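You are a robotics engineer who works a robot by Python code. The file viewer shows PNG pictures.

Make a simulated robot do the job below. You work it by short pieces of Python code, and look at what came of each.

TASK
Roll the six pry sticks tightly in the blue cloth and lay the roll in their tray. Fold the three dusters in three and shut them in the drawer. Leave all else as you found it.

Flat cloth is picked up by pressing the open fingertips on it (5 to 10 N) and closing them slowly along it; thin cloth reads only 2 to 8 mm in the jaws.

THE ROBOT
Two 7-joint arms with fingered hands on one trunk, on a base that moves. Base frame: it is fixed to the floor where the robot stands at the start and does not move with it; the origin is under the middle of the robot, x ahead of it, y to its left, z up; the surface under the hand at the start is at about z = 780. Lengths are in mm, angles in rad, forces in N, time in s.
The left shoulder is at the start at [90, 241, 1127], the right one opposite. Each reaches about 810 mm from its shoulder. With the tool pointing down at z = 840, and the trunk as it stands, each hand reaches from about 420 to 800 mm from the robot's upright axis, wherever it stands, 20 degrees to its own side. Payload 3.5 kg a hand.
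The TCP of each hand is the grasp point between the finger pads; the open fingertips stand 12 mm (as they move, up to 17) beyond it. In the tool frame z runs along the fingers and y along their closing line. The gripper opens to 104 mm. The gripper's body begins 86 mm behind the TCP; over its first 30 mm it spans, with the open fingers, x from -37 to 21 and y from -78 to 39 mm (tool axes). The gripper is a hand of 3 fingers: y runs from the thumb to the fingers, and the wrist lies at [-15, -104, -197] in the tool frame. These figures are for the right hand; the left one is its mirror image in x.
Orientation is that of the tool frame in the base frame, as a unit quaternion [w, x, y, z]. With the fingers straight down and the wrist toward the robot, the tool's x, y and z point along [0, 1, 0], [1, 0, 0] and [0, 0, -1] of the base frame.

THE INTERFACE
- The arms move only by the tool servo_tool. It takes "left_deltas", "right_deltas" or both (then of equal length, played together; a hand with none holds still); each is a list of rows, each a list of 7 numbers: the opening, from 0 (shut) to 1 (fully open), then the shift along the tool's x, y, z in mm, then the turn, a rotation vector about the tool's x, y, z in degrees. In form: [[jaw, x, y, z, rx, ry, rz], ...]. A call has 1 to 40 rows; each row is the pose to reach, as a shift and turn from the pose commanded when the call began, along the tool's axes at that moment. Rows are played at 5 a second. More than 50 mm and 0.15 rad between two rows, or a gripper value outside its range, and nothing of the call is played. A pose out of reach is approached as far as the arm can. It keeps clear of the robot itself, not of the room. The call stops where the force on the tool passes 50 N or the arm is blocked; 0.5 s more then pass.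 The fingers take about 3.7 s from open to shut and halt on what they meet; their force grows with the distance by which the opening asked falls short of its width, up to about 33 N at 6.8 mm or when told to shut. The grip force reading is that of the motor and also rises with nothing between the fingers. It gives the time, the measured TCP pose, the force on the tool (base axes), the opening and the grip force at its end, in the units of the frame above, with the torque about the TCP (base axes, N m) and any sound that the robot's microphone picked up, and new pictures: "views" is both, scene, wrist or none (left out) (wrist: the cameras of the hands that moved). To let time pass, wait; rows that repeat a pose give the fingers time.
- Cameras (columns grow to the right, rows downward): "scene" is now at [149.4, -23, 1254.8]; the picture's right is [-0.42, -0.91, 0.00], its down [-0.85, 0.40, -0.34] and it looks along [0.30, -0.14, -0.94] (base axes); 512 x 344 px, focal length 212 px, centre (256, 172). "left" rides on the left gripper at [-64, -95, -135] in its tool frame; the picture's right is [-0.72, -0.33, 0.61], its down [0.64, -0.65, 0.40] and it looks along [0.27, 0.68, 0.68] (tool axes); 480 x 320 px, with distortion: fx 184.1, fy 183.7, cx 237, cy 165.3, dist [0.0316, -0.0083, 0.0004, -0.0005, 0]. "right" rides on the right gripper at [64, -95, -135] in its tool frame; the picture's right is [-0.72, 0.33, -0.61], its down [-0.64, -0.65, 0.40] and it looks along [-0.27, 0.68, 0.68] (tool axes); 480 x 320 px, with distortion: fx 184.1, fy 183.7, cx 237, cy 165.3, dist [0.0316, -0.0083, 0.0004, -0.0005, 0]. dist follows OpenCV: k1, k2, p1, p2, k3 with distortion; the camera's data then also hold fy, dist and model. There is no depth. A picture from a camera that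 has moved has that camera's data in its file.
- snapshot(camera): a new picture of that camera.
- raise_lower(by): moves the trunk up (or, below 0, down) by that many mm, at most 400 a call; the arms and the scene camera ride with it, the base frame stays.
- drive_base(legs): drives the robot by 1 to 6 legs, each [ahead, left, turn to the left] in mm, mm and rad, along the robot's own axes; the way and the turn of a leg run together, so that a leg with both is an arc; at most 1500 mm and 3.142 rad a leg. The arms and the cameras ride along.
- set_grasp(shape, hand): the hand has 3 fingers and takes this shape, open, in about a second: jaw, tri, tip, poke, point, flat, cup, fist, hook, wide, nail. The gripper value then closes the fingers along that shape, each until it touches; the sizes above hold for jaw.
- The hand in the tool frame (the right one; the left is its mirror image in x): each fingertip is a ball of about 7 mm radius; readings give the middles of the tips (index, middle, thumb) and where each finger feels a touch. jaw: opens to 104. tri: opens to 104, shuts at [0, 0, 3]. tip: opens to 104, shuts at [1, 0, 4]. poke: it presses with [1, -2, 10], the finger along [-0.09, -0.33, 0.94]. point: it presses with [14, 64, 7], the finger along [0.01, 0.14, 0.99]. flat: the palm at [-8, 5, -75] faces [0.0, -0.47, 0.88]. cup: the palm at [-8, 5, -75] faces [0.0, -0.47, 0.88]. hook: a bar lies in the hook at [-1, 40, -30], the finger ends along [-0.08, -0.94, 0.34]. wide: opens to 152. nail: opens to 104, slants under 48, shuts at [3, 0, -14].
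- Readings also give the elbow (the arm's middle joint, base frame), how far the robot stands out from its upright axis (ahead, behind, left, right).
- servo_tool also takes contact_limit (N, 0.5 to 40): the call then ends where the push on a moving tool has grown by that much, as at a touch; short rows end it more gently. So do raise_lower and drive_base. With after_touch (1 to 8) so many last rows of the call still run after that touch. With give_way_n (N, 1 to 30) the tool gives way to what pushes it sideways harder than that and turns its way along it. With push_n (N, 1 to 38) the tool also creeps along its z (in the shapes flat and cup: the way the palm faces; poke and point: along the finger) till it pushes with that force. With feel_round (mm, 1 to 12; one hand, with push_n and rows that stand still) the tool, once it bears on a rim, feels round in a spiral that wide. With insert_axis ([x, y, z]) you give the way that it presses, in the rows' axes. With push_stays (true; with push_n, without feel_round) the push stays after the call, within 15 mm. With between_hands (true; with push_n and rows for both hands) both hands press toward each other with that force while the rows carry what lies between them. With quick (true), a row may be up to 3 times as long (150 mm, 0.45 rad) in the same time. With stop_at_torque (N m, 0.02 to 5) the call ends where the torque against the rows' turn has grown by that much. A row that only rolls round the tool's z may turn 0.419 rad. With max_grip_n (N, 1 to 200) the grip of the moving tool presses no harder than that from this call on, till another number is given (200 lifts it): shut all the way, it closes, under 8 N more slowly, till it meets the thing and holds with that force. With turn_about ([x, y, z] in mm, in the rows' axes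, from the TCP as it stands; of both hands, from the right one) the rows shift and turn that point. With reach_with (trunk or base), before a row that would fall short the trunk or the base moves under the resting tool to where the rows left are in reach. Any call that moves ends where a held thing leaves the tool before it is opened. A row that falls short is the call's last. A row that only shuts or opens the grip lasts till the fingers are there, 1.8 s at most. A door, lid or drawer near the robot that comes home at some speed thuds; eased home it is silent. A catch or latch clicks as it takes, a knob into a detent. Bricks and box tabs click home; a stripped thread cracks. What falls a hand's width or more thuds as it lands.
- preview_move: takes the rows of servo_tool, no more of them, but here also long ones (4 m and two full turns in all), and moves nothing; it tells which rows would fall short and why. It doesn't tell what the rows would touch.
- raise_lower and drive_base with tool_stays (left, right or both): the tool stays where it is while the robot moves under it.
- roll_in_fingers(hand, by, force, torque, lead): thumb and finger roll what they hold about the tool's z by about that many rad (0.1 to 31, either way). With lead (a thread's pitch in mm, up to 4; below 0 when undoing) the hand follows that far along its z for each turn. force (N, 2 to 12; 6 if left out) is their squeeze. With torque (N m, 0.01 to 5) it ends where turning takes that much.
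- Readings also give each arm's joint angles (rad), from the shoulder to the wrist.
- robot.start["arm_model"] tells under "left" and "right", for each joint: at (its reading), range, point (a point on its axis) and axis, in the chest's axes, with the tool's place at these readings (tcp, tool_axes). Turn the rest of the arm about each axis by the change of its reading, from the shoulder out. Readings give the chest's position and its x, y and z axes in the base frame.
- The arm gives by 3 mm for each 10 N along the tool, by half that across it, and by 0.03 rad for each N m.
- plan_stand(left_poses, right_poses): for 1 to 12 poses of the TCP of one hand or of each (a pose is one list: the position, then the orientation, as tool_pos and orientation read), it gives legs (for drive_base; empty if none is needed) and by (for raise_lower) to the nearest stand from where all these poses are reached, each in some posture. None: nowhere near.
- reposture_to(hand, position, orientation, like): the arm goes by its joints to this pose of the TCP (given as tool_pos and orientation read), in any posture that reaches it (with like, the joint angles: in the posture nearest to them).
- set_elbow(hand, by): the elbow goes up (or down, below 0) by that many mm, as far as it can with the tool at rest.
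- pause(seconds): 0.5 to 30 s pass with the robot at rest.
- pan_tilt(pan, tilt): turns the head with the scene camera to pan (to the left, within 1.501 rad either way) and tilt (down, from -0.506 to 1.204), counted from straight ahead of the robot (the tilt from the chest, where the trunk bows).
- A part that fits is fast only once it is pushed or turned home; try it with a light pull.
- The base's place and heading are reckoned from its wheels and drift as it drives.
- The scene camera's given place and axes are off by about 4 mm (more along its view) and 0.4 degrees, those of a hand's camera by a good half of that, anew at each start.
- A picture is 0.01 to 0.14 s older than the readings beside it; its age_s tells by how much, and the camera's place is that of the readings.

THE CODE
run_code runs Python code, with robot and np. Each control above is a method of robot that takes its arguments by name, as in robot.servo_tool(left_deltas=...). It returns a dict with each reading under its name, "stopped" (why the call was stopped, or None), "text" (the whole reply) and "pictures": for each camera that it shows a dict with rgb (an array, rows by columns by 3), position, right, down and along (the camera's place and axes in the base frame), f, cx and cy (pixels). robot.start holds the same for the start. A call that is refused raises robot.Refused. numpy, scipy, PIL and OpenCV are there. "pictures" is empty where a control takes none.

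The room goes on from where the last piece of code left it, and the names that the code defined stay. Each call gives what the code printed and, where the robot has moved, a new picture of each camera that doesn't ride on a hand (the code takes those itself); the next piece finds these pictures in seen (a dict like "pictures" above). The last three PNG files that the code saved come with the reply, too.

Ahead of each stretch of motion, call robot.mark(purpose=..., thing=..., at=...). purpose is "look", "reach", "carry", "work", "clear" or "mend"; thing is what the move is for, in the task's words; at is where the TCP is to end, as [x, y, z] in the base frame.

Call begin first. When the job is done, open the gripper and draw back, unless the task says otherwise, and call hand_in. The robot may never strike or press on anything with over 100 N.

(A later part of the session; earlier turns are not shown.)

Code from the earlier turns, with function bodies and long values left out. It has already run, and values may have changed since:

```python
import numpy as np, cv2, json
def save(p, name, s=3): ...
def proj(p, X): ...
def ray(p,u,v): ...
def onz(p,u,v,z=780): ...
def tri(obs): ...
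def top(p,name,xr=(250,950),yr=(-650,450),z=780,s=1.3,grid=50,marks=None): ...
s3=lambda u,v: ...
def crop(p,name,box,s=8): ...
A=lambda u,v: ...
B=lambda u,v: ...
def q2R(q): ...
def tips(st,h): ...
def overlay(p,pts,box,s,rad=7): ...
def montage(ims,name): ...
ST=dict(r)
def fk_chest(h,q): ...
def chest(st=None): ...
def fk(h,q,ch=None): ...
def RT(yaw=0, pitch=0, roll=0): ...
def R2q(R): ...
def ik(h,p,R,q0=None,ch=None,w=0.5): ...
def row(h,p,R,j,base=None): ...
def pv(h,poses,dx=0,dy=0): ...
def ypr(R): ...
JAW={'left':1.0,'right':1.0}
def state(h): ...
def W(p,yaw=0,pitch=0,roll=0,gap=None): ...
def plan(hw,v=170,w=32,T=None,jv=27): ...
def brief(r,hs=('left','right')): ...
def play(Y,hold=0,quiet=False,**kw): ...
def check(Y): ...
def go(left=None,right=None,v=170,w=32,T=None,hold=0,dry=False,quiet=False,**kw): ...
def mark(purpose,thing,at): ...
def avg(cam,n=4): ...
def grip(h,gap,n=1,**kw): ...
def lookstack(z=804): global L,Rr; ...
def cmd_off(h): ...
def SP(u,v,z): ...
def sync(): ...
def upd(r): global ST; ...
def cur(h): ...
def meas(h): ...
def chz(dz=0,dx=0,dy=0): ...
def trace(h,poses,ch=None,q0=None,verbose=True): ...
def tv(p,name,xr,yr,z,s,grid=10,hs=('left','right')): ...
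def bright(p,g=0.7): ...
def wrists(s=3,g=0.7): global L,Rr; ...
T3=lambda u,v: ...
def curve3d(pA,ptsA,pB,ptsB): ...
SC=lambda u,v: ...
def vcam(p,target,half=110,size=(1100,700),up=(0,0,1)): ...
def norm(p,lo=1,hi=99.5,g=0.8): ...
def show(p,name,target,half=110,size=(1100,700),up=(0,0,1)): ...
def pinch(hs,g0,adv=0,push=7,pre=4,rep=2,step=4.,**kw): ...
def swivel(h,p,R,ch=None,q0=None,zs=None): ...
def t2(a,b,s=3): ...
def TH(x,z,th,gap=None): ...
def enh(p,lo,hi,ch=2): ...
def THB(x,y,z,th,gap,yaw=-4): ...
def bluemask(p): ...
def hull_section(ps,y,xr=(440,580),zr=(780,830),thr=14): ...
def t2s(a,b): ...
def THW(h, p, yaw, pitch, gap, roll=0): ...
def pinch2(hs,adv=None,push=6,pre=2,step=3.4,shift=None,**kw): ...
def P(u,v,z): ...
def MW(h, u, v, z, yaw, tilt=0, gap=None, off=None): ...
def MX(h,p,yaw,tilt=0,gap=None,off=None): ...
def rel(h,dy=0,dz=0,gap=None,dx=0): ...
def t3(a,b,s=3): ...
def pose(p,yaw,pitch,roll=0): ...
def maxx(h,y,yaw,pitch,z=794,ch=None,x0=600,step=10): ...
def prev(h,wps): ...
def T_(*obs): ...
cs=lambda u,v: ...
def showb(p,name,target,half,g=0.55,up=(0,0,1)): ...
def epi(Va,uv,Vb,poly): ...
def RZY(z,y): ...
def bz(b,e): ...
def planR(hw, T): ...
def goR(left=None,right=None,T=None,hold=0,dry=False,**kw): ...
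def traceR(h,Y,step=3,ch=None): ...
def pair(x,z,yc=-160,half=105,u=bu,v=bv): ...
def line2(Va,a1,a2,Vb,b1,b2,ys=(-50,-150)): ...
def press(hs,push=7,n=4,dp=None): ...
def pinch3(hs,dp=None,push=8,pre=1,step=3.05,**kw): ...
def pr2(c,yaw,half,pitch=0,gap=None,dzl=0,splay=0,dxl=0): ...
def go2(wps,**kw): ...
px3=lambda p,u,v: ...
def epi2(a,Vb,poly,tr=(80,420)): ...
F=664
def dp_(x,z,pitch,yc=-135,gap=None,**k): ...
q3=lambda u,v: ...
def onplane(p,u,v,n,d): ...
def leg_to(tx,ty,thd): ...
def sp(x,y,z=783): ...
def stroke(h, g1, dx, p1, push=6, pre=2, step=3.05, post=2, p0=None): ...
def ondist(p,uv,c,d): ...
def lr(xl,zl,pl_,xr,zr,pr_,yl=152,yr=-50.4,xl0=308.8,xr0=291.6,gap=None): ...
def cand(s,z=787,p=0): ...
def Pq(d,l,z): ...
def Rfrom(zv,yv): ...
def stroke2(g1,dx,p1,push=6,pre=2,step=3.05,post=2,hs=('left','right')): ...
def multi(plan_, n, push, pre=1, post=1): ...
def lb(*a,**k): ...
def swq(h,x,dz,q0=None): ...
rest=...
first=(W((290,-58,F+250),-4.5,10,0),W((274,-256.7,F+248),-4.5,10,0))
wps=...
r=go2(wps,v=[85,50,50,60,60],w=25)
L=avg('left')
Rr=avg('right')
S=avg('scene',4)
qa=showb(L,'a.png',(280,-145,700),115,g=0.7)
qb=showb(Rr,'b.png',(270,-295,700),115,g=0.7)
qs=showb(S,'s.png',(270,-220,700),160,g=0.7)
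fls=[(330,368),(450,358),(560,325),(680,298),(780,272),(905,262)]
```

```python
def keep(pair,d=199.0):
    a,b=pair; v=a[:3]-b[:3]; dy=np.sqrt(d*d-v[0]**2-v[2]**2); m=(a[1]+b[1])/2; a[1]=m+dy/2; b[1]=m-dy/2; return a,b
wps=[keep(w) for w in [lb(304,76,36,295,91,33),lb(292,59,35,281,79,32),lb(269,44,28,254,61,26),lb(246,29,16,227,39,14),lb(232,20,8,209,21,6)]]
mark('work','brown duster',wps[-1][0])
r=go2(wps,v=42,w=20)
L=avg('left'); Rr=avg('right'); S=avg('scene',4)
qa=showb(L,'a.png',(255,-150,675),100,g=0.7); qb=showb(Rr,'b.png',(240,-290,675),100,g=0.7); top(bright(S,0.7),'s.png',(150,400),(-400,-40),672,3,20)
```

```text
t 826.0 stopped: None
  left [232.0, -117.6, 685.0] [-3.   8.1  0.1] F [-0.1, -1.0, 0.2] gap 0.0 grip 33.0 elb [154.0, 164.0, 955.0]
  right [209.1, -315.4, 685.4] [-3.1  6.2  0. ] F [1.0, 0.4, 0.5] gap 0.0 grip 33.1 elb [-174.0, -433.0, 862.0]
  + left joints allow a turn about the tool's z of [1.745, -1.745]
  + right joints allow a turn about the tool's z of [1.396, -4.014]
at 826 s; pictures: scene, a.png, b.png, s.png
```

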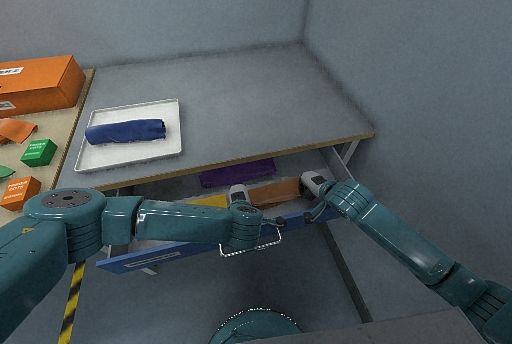

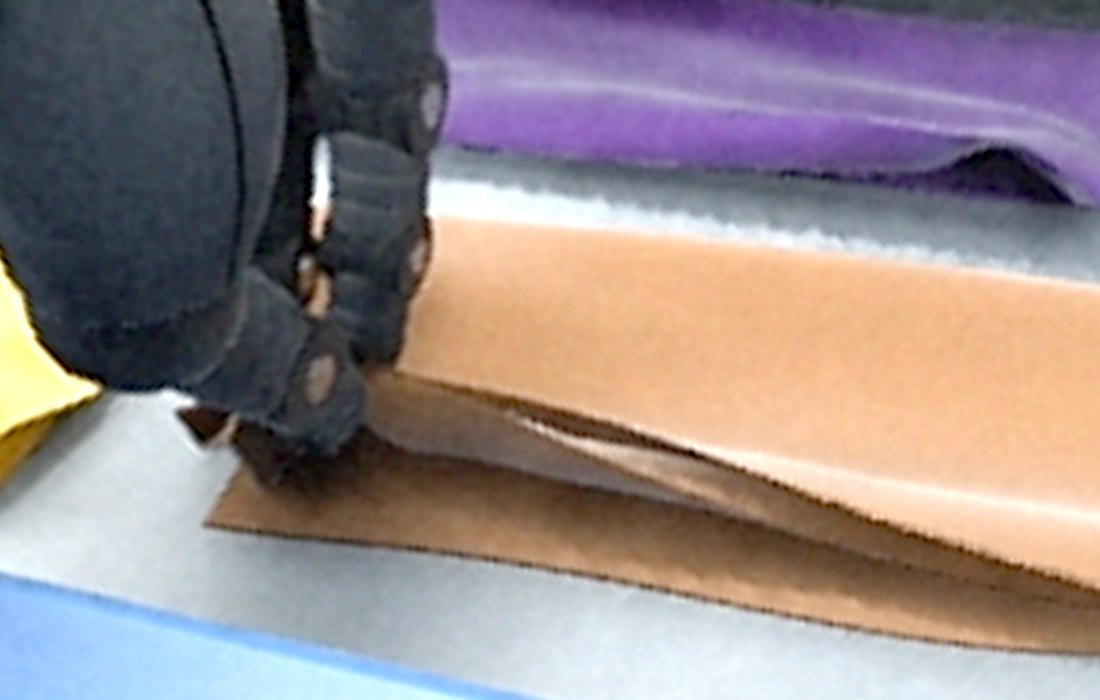

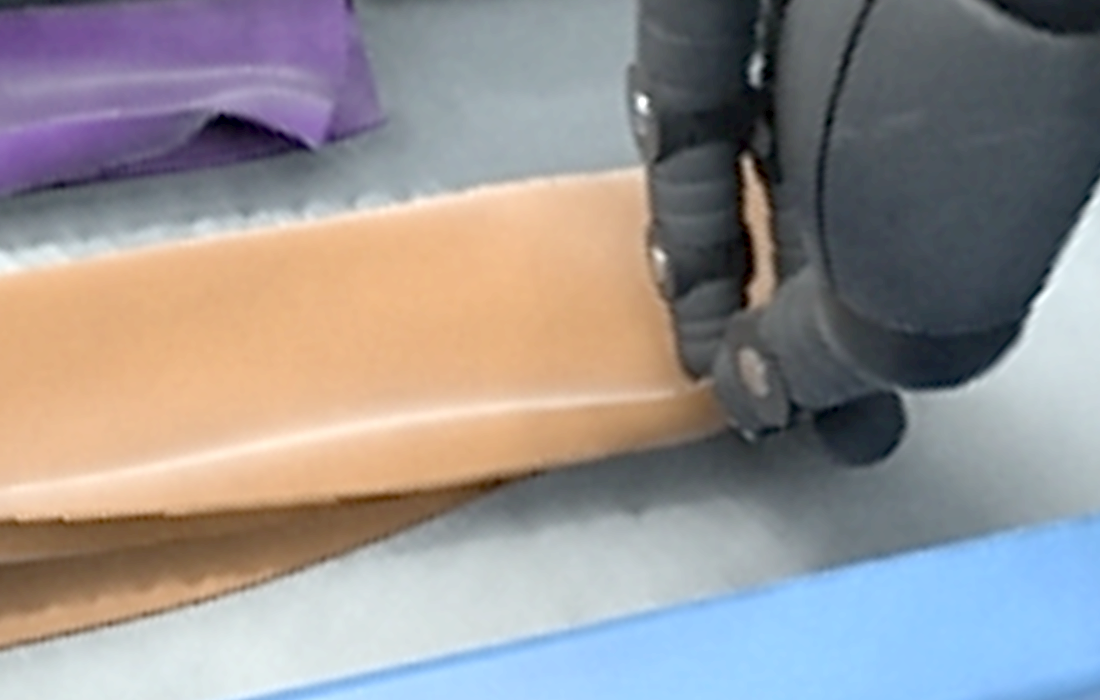

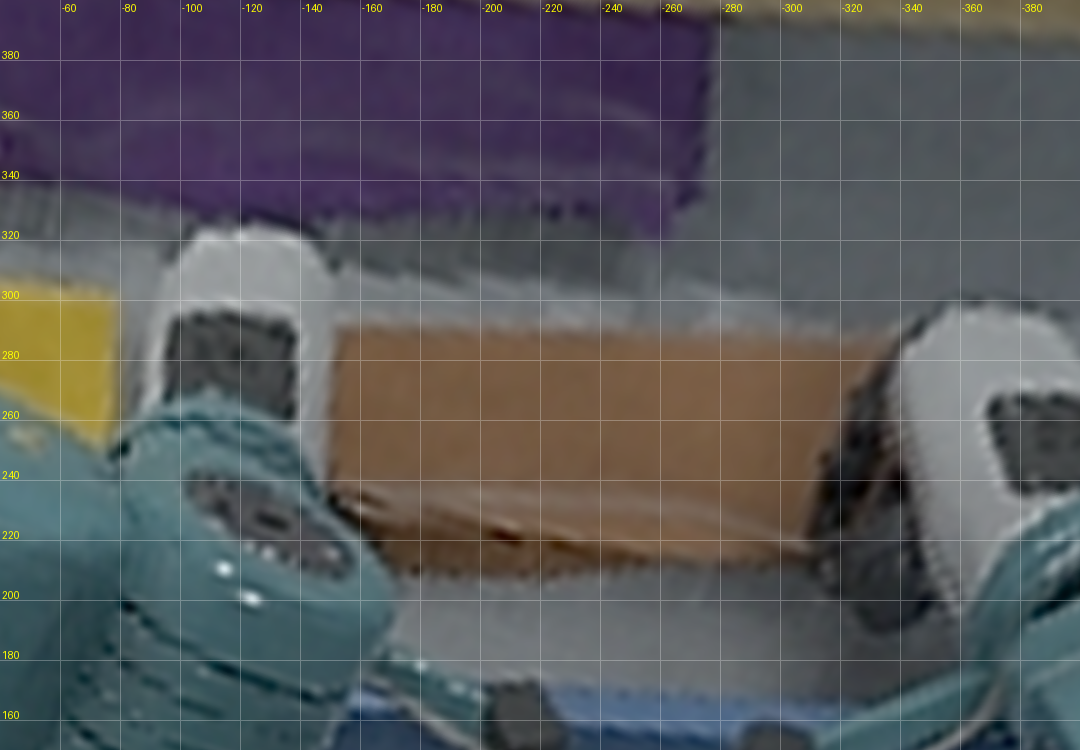

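```python
JAW['left']=0.5/104; JAW['right']=0.5/104
wps=[lb(229,20,8,206,22,6,gap=11),lb(222,22,7,202,27,6,gap=20),lb(215,34,7,198,40,6,gap=22),lb(222,85,12,206,88,12,gap=22)]
mark('clear','brown duster',wps[-1][0])
r=go2(wps,T=[0.5,0.5,0.5,0.8])
L=avg('left'); Rr=avg('right'); S=avg('scene',4)
qa=showb(L,'a.png',(255,-150,672),100,g=0.7); qb=showb(Rr,'b.png',(245,-290,672),100,g=0.7); top(bright(S,0.7),'s.png',(150,400),(-400,-40),672,3,20)
```

```text
t 828.9 stopped: None
  left [222.0, -117.0, 750.0] [-2.9 11.6  0.1] F [-0.3, 0.0, -0.5] gap 21.0 grip 0.0 elb [168.0, 165.0, 980.0]
  right [206.2, -314.7, 751.9] [-3.1 11.8 -0.3] F [0.8, -0.3, 0.3] gap 19.5 grip 0.2 elb [-182.0, -445.0, 870.0]
  + left joints allow a turn about the tool's z of [1.745, -1.222]
  + right joints allow a turn about the tool's z of [1.396, -4.712]
at 829 s; pictures: scene, a.png, b.png, s.png
```

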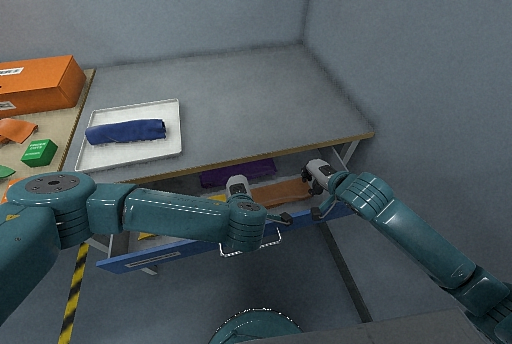

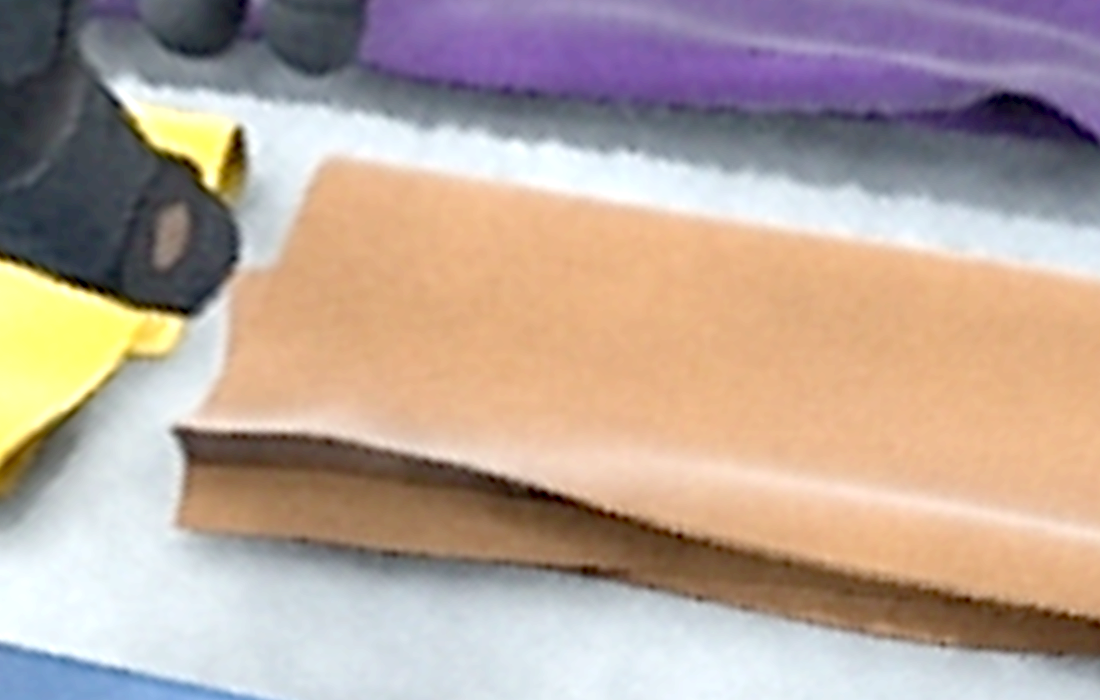

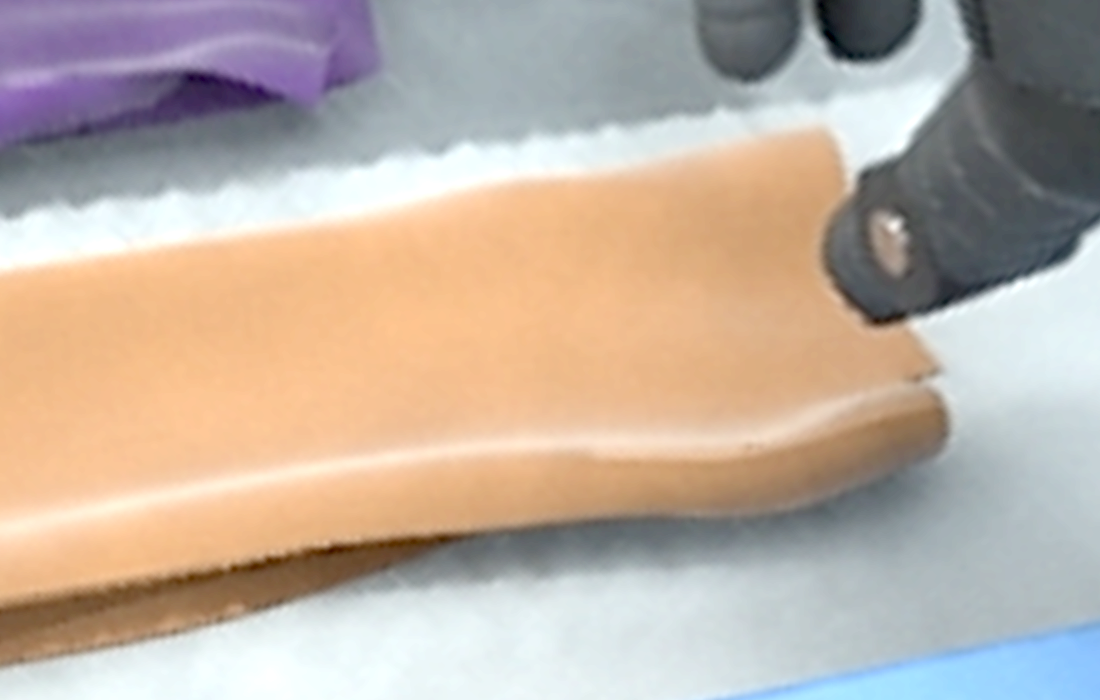

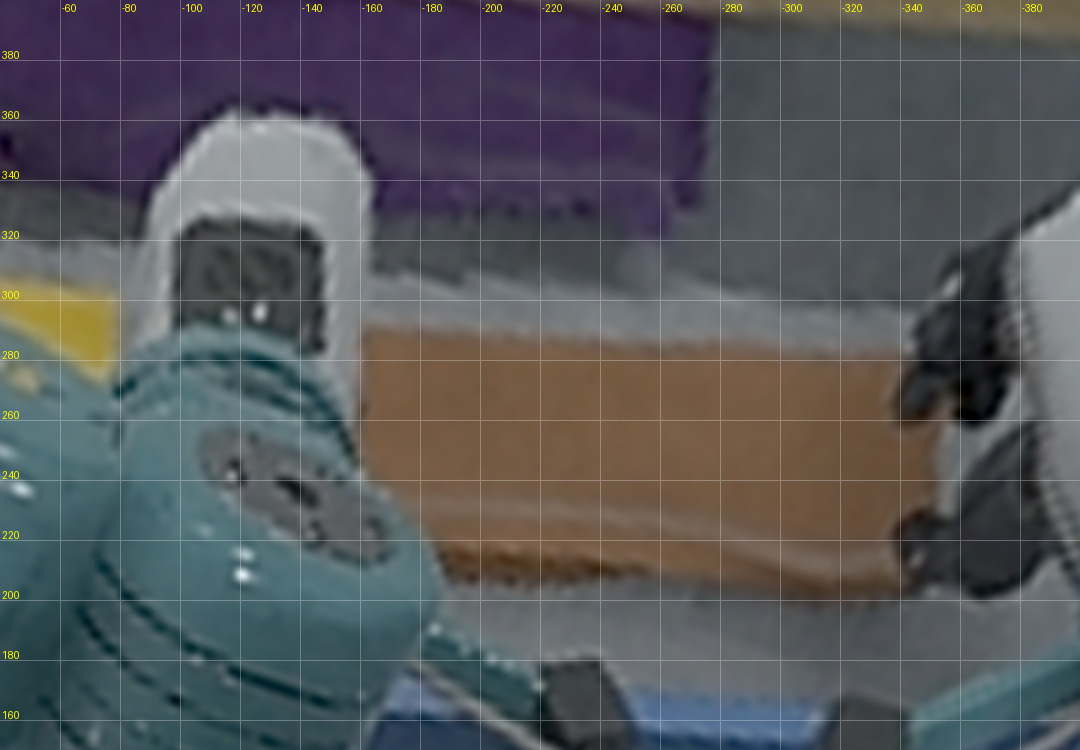

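```python
wr=[W((185,-295,792),-4,28,0,gap=21),W((125,-255,800),-4.7,46,0,gap=20),W((88,-236,785),-4.7,50,0,gap=20),W((88,-232,718),-4.7,50,0,gap=20)]
wl=[W((228,-100,800),-3,13,0,gap=30),W((250,-20,860),0,15,0,gap=45),W((262,80,895),6,18,0,gap=60),W((258,150,905),12,20,0,gap=75)]
_=trace('right',wr+[W((200,-241,715),-4.7,50,0),W((308,-250,715),-4.7,50,0)]); _=trace('left',wl)
Y=go(left=wl,right=wr,dry=True)
```

```text
r [ 185 -295  792   -4   28    0] err 0.0 margin 0.16 j4 elb [-247. -418.  862.] q4 2.36 q6 -0.91
   r [ 125 -255  800   -5   46    0] err 0.0 margin 0.17 j4 elb [-369. -257.  886.] q4 2.34 q6 -0.16
   r [  88 -236  785   -5   50    0] err 0.0 margin 0.25 j4 elb [-392. -194.  923.] q4 2.26 q6 0.20
   r [  88 -232  718   -5   50    0] err 0.0 margin 0.17 j2 elb [-366. -176.  907.] q4 1.98 q6 0.41
   r [ 200 -241  715   -5   50    0] err 0.0 margin 0.22 j2 elb [-282. -203.  849.] q4 1.83 q6 0.18
   r [ 308 -250  715   -5   50    0] err 0.0 margin 0.21 j2 elb [-182. -220.  827.] q4 1.55 q6 0.09
   l [ 228 -100  800   -3   13    0] err 0.0 margin 0.19 j6 elb [ 181.  182. 1004.] q4 2.01 q6 -1.82
   l [250 -20 860   0  15   0] err 0.0 margin 0.13 j6 elb [ 188.  260. 1042.] q4 2.28 q6 -1.88
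   l [262  80 895   6  18   0] err 0.0 margin 0.02 j4 elb [ 156.  352. 1070.] q4 2.49 q6 -1.87
   l [258 150 905  12  20   0] err 24.3 margin 0.01 j4 elb [ 153.  325. 1236.] q4 2.50 q6 -1.54
13 rows left hand would fall short: row 11, 12, 13 (row 11: joint 4 at its end (1 is at the shoulder); short by 27.0 mm and 0.035 rad; the last pose is in reach with the trunk moved by 50.0 mm; with reach_with the robot looks for a place from which the rows are in reach)
left fingertips at the last pose, as now bent (base frame): [[276.0, 148.0, 908.0], [273.0, 164.0, 908.0], [241.0, 147.0, 896.0]]
right fingertips at the last pose, as now bent (base frame): [[103.0, -227.0, 729.0], [101.0, -244.0, 729.0], [78.0, -231.0, 701.0]]
at 829 s; pictures: scene
```

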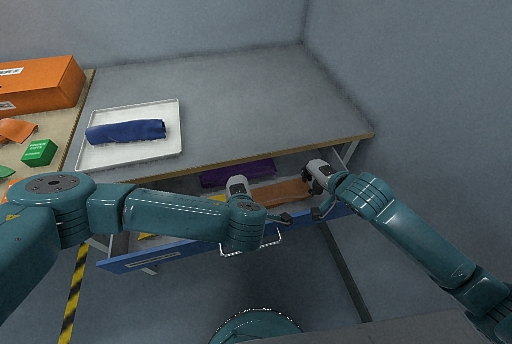

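```python
wl=[W((212,-85,792),-3.5,26,0,gap=21),W((150,-15,800),-4.7,44,0,gap=20),W((110,22,784),-4.7,50,0,gap=20),W((108,28,718),-4.7,50,0,gap=20)]
wr=[W((215,-314,790),-5,13,0,gap=30),W((250,-312,840),-8,14,0,gap=48),W((275,-310,872),-10,15,0,gap=65),W((285,-310,885),-10,15,0,gap=80)]
_=trace('left',wl+[W((220,19,715),-4.7,50,0),W((330,10,715),-4.7,50,0)]); _=trace('right',wr)
Y=go(left=wl,right=wr,dry=True)
```

```text
l [212 -85 792  -4  26   0] err 0.0 margin 0.03 j6 elb [173. 175. 987.] q4 2.06 q6 -1.98
   l [150 -15 800  -5  44   0] err 0.0 margin 0.01 j6 elb [ 65. 268. 878.] q4 2.21 q6 -2.00
   l [110  22 784  -5  50   0] err 0.0 margin 0.01 j6 elb [ 24. 300. 867.] q4 2.16 q6 -2.00
   l [108  28 718  -5  50   0] err 0.0 margin 0.07 j6 elb [  9. 297. 860.] q4 1.91 q6 -1.94
   l [220  19 715  -5  50   0] err 0.0 margin 0.30 j6 elb [ 55. 298. 884.] q4 1.82 q6 -1.71
   l [330  10 715  -5  50   0] err 0.0 margin 0.55 j6 elb [ 92. 283. 905.] q4 1.60 q6 -1.46
   r [ 215 -314  790   -5   13    0] err 0.0 margin 0.26 j4 elb [-165. -444.  870.] q4 2.25 q6 -1.26
   r [ 250 -312  840   -8   14    0] err 0.0 margin 0.28 j4 elb [-111. -432.  872.] q4 2.23 q6 -1.44
   r [ 275 -310  872  -10   15    0] err 0.0 margin 0.33 j4 elb [ -74. -422.  880.] q4 2.19 q6 -1.53
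   r [ 285 -310  885  -10   15    0] err 0.0 margin 0.35 j4 elb [ -59. -420.  885.] q4 2.16 q6 -1.56
13 rows left hand would fall short: row 5, 6, 7, 8, 9, 10, 11, 12, 13 (row 5: the arm would meet the robot's body; short by 26.0 mm and 0.087 rad; another posture of the arm reaches the last pose; with reach_with the robot looks for a place from which the rows are in reach)
left fingertips at the last pose, as now bent (base frame): [[122.0, 21.0, 729.0], [124.0, 38.0, 729.0], [99.0, 30.0, 701.0]]
right fingertips at the last pose, as now bent (base frame): [[303.0, -307.0, 886.0], [301.0, -324.0, 886.0], [267.0, -307.0, 877.0]]
at 829 s; pictures: scene
```

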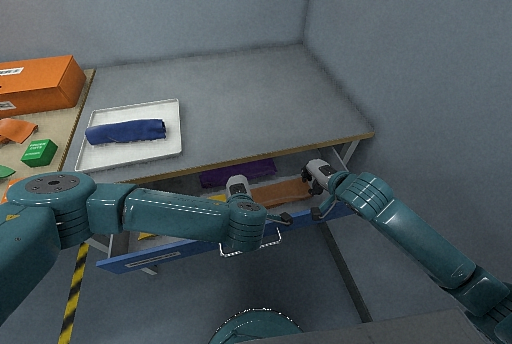

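```python
wr=[W((195,-300,788),-6,22,0,gap=21),W((135,-262,794),-8,37,0,gap=20),W((90,-240,780),-8,42,0,gap=20),W((88,-236,720),-8,42,0,gap=20)]
wl=[W((232,-100,800),-3,12,0,gap=30),W((270,-30,855),-2,12,0,gap=48),W((305,50,890),0,13,0,gap=65),W((318,100,900),2,14,0,gap=80)]
_=trace('right',wr+[W((200,-245,718),-8,42,0),W((308,-254,718),-8,42,0)]); _=trace('left',wl)
Y=go(left=wl,right=wr,dry=True)
Y=go(right=wr+[W((200,-245,718),-8,42,0),W((312,-254,718),-8,42,0)],dry=True)
```

```text
r [ 195 -300  788   -6   22    0] err 0.0 margin 0.18 j4 elb [-215. -425.  860.] q4 2.33 q6 -1.09
   r [ 135 -262  794   -8   37    0] err 0.0 margin 0.11 j4 elb [-322. -363.  868.] q4 2.40 q6 -0.72
   r [  90 -240  780   -8   42    0] err 0.0 margin 0.17 j4 elb [-365. -355.  894.] q4 2.34 q6 -0.63
   r [  88 -236  720   -8   42    0] err 0.0 margin 0.41 j4 elb [-349. -360.  884.] q4 2.10 q6 -0.67
   r [ 200 -245  718   -8   42    0] err 0.0 margin 0.57 j4 elb [-256. -356.  840.] q4 1.94 q6 -0.63
   r [ 308 -254  718   -8   42    0] err 0.0 margin 0.66 j2 elb [-158. -347.  830.] q4 1.66 q6 -0.58
   l [ 232 -100  800   -3   12    0] err 0.0 margin 0.21 j6 elb [ 182.  184. 1006.] q4 2.00 q6 -1.80
   l [270 -30 855  -2  12   0] err 0.0 margin 0.25 j6 elb [ 188.  262. 1047.] q4 2.19 q6 -1.76
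   l [305  50 890   0  13   0] err 0.0 margin 0.23 j4 elb [ 162.  344. 1078.] q4 2.29 q6 -1.63
   l [318 100 900   2  14   0] err 0.0 margin 0.19 j4 elb [ 134.  387. 1089.] q4 2.33 q6 -1.54
12 rows every row is in reach
left fingertips at the last pose, as now bent (base frame): [[336.0, 94.0, 901.0], [335.0, 111.0, 901.0], [300.0, 100.0, 893.0]]
right fingertips at the last pose, as now bent (base frame): [[104.0, -232.0, 729.0], [102.0, -249.0, 729.0], [76.0, -234.0, 705.0]]
15 rows every row is in reach
right fingertips at the last pose, as now bent (base frame): [[328.0, -250.0, 727.0], [326.0, -266.0, 727.0], [300.0, -252.0, 703.0]]
at 829 s; pictures: scene
```

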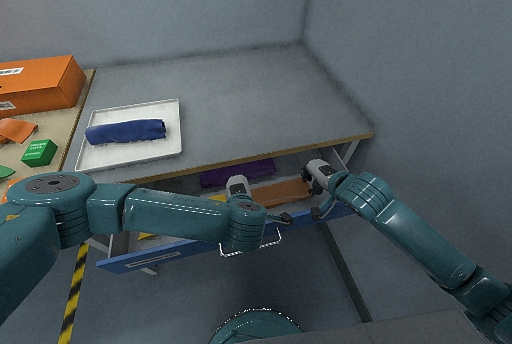

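```python
mark('reach','drawer',wr[-1])
r=go(left=wl,right=wr,v=140)
S=avg('scene',5); top(bright(S,0.65),'s.png',(150,450),(-420,230),671,1.8,50); save(bright(S,0.7),'a.png',3)
```

```text
t 832.0 stopped: None
  left [317.7, 99.8, 900.8] [ 1.7 14.3 -0.2] F [-0.7, -0.4, -0.2] gap 81.0 grip 0.0 elb [133.0, 388.0, 1087.0]
  right [88.3, -236.1, 719.7] [-7.9 42.2  0.1] F [1.0, 0.5, 0.6] gap 18.3 grip 0.1 elb [-369.0, -316.0, 888.0]
  + left joints allow a turn about the tool's z of [4.363, -1.396]
  + right joints allow a turn about the tool's z of [0.524, -4.887]
at 832 s; pictures: scene, s.png, a.png
```

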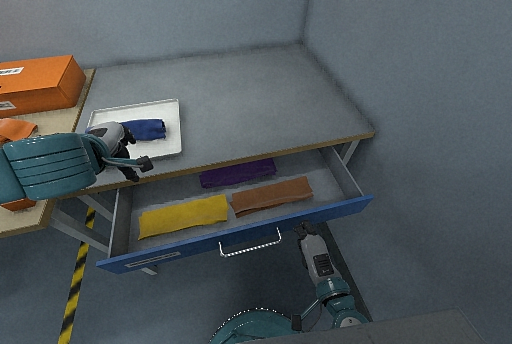

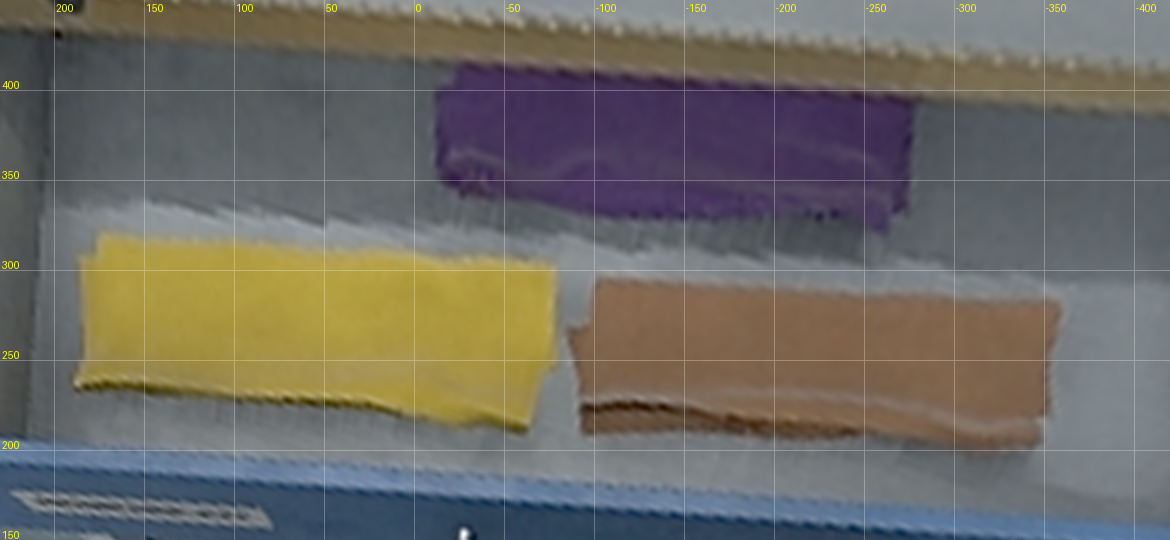

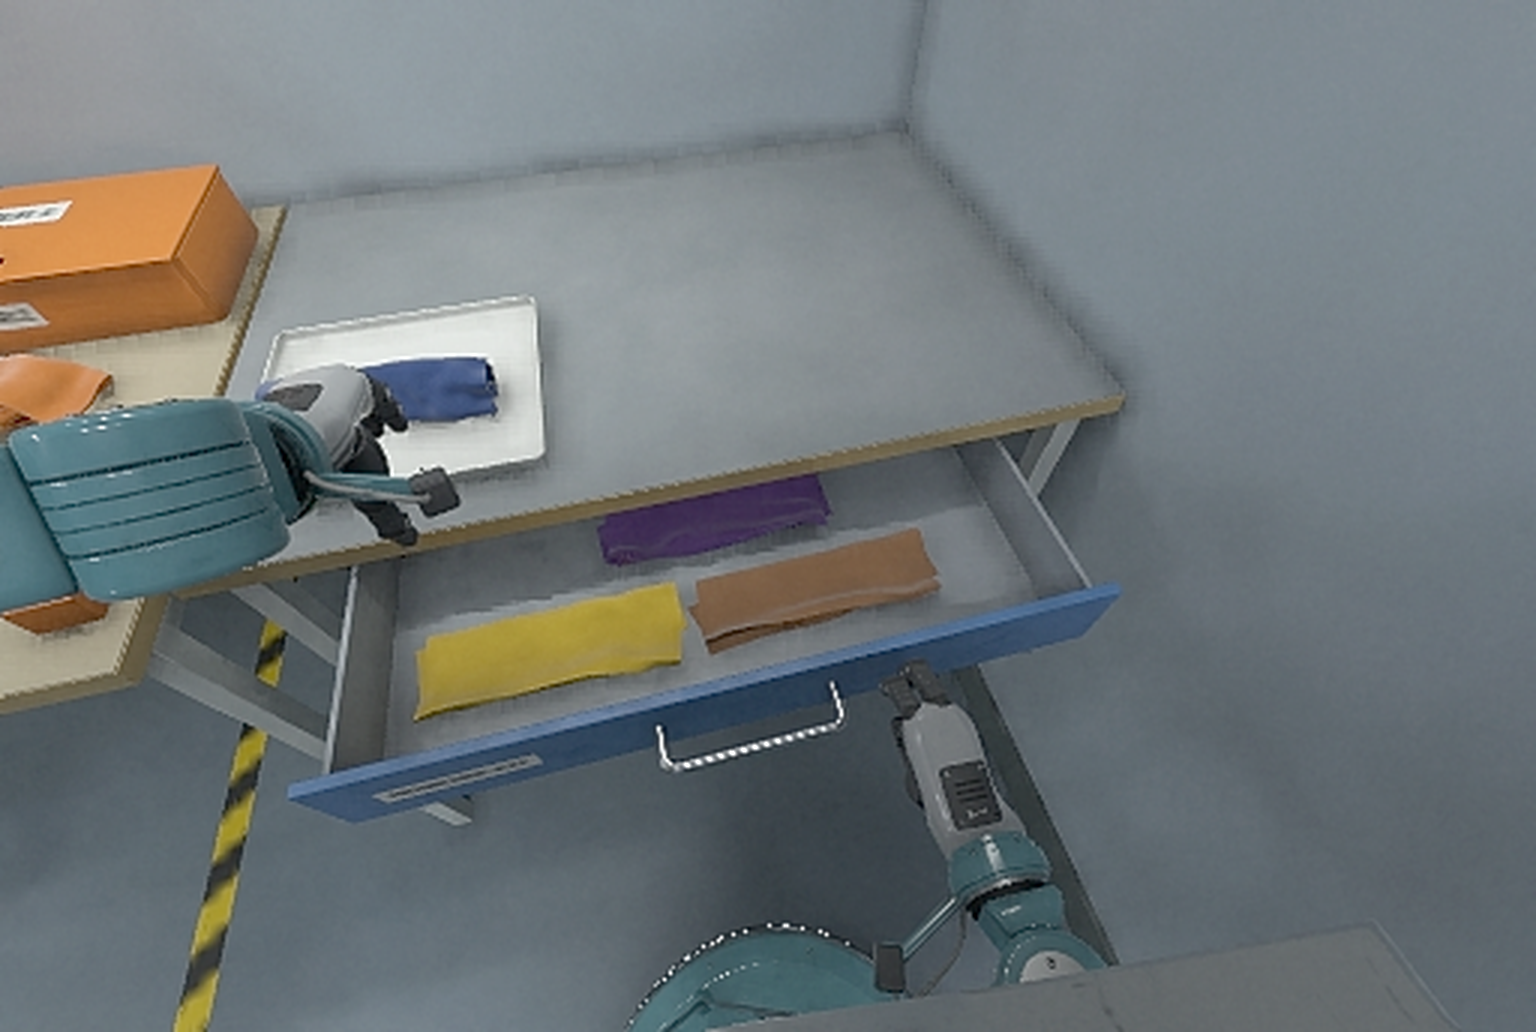

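```python
t47=np.tan(np.radians(4.7)); yy=lambda x:-236-(x-88)*t47
mark('work','drawer',(307,yy(307),718))
r=go(right=[W((112,yy(112),718),-8,42,0,gap=20),W((292,yy(292),718),-8,42,0)],T=[0.9,2.4])
if not r['stopped']:
    r=go(right=[W((322,yy(322),718),-8,42,0)],v=15,contact_limit=10)
print(r['right_fingertips'],r.get('right_touch'))
S=avg('scene',5); top(bright(S,0.65),'s.png',(200,450),(-560,380),751,1.25,50)
Rr=avg('right'); save(bright(Rr,0.7),'b.png',3)
```

```text
t 835.7 stopped: None
  right [288.2, -250.0, 717.8] [-8.  42.3  0.4] F [-9.9, 3.4, -1.3] gap 18.9 grip 0.1 elb [-183.0, -330.0, 825.0]
  + right_touch [None, [-11.3, 36.8, -1.3], None]
  + right joints allow a turn about the tool's z of [0.349, -2.094]
t 838.4 stopped: stopped in row 11 (right hand): the force on the tool changed by as much as was asked; the commanded pose now lies on the row's line, as far along as the tool got heard: thud
  right [308.5, -251.1, 718.1] [-8.2 42.1  0. ] F [-9.4, 3.2, -0.3] gap 18.0 grip 0.1 elb [-159.0, -339.0, 827.0]
  + right_touch [None, [-10.7, 36.3, -0.9], None]
  + right joints allow a turn about the tool's z of [0.524, -2.094]
  + heard thud
  + stopped in row 11 (right hand) the force on the tool changed by as much as was asked; the commanded pose now lies on the row's line, as far along as the tool got
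[[5.8, 15.4, 3.6], [-10.9, 17.6, 4.2], [0.4, -18.3, 2.9]] [None, [-10.7, 36.3, -0.9], None]
at 838 s; pictures: scene, s.png, b.png
```

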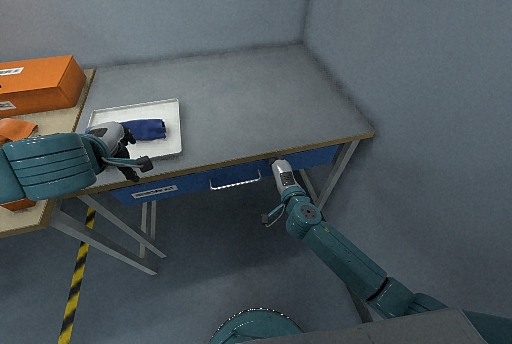

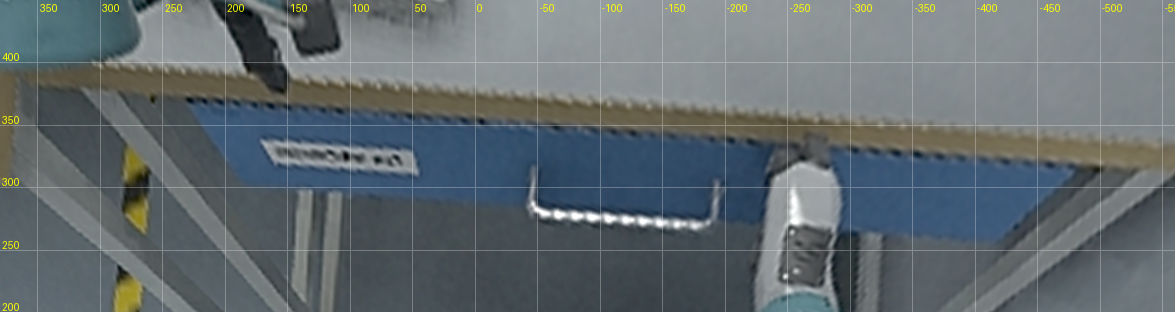

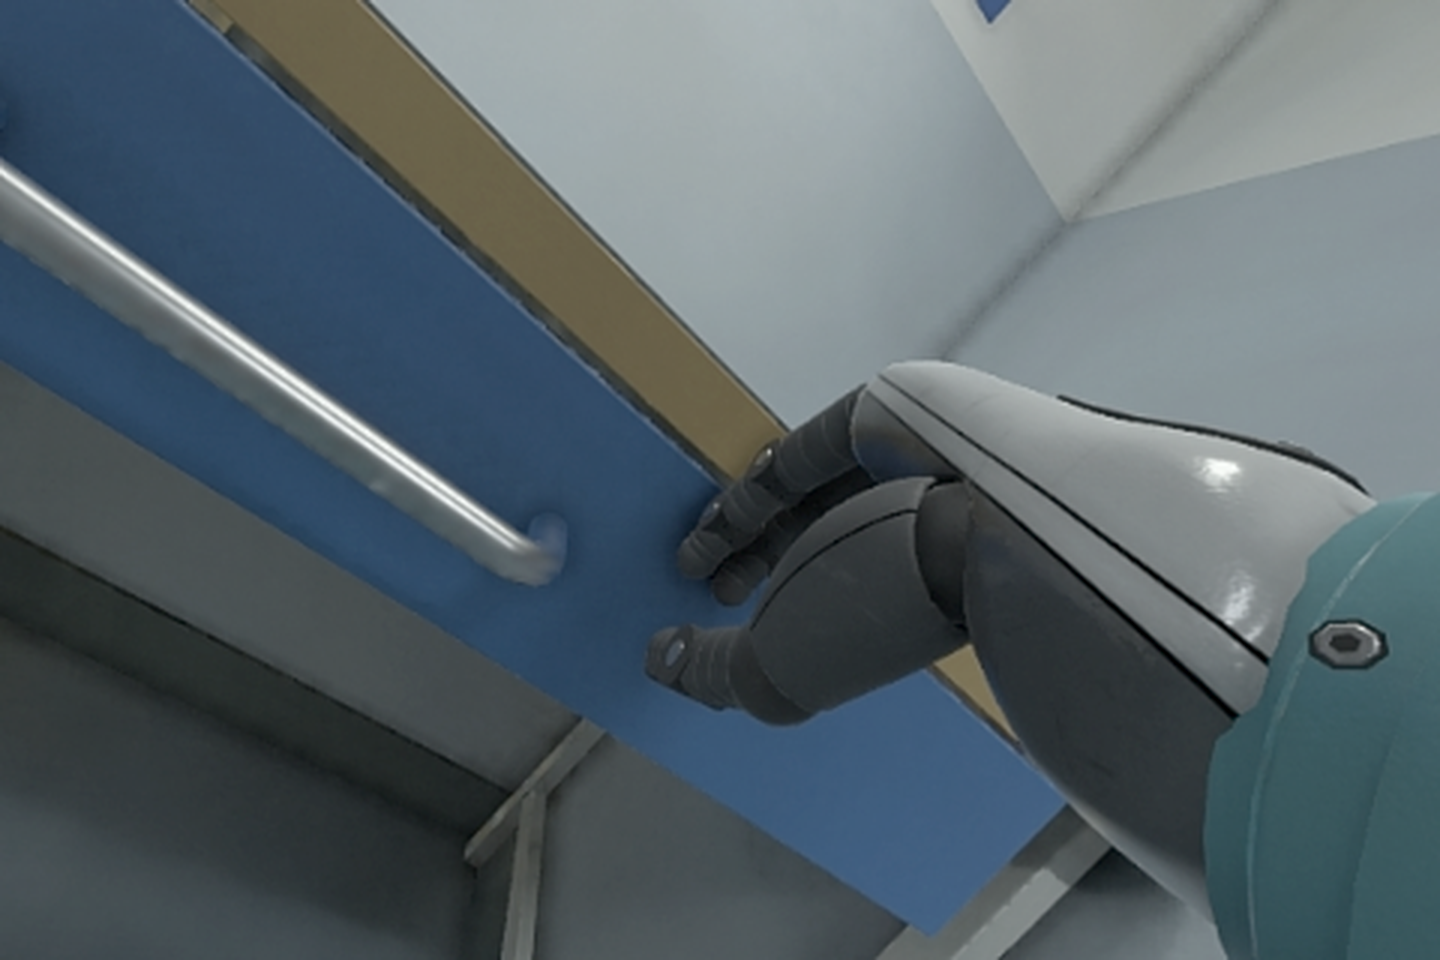

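```python
wr=[W((275,-252,724),-8,40,0,gap=32),W((235,-265,775),-9,32,0,gap=60),W((245,-285,835),-10,22,0,gap=92)]
_=trace('right',wr)
mark('clear','drawer',wr[-1])
r=go(right=wr,v=110)
S=avg('scene',6); top(bright(S,0.65),'s.png',(230,420),(-330,0),703,3.2,20)
qs=showb(S,'a.png',(540,150,800),190,g=0.7); save(bright(S,0.7),'b.png',3)
print(r['left_contact_force'],r['right_contact_force'])
```

```text
r [ 275 -252  724   -8   40    0] err 0.0 margin 0.70 j2 elb [-185. -355.  830.] q4 1.80 q6 -0.64
   r [ 235 -265  775   -9   32    0] err 0.0 margin 0.36 j4 elb [-191. -399.  845.] q4 2.15 q6 -0.97
   r [ 245 -285  835  -10   22    0] err 0.0 margin 0.23 j4 elb [-131. -419.  860.] q4 2.28 q6 -1.35
t 842.6 stopped: None
  right [245.1, -284.1, 834.9] [-10.2  22.   -0.2] F [1.0, -0.1, 0.9] gap 94.2 grip 0.1 elb [-133.0, -408.0, 854.0]
  + right joints allow a turn about the tool's z of [1.222, -5.061]
[-0.9, -0.2, 0.0] [1.0, -0.1, 0.9]
at 843 s; pictures: scene, s.png, a.png, b.png
```

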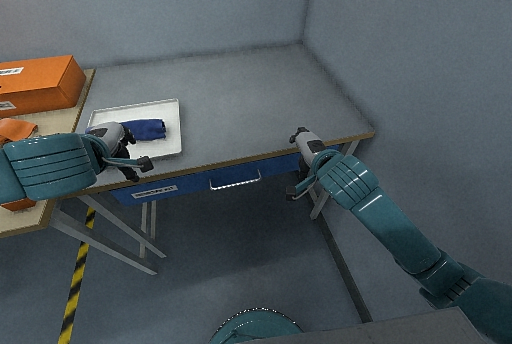

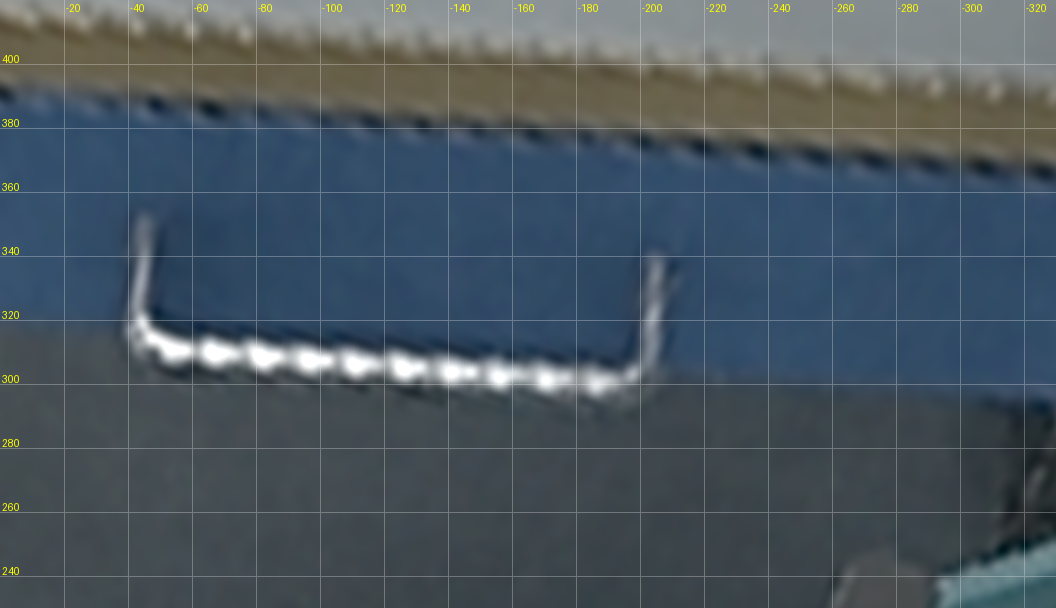

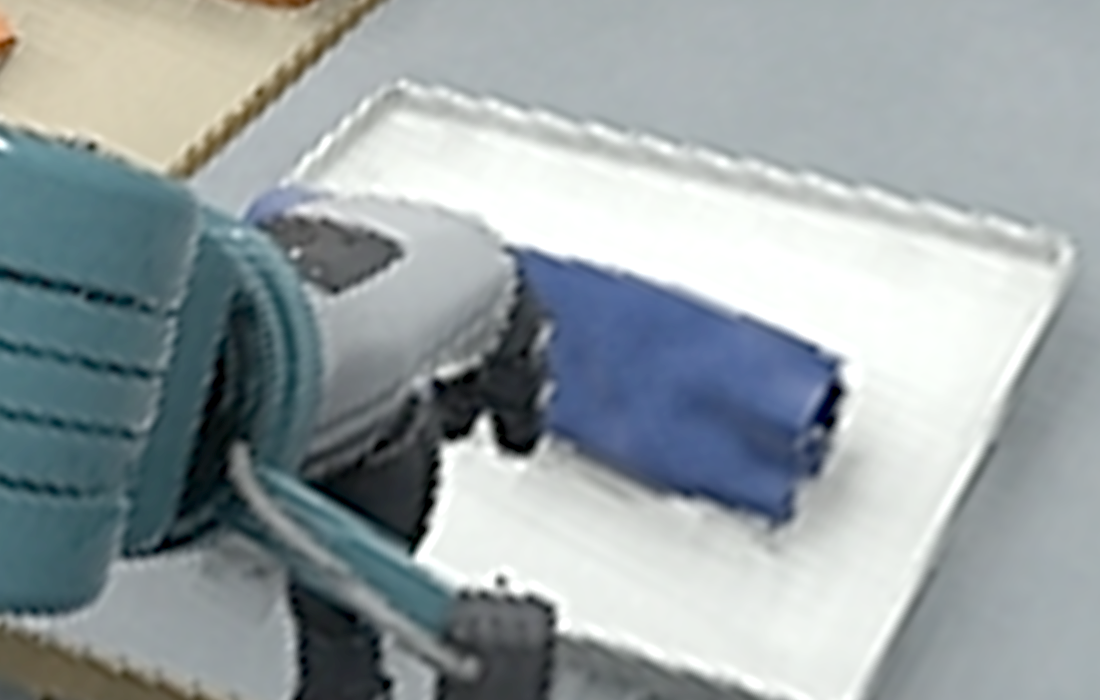

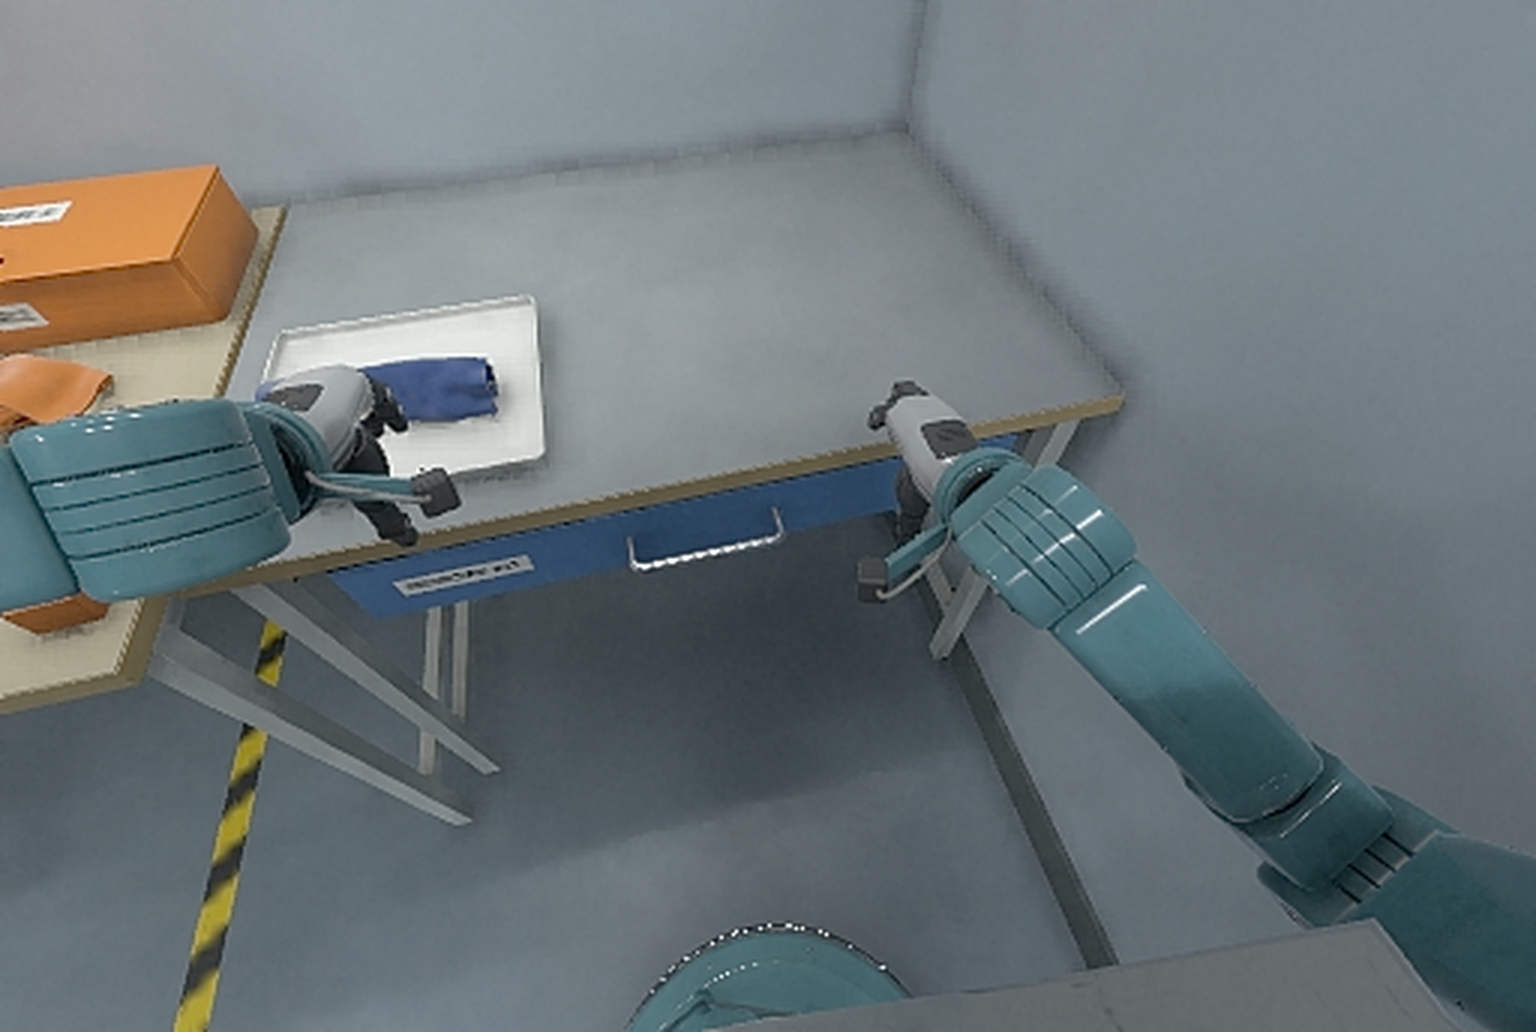

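```python
L=avg('left',4); showb(L,'a.png',(535,160,795),190,g=0.75); top(bright(L,0.8),'b.png',(390,710),(-20,330),795,3,20)
```

```text
at 843 s; pictures: a.png, b.png
```

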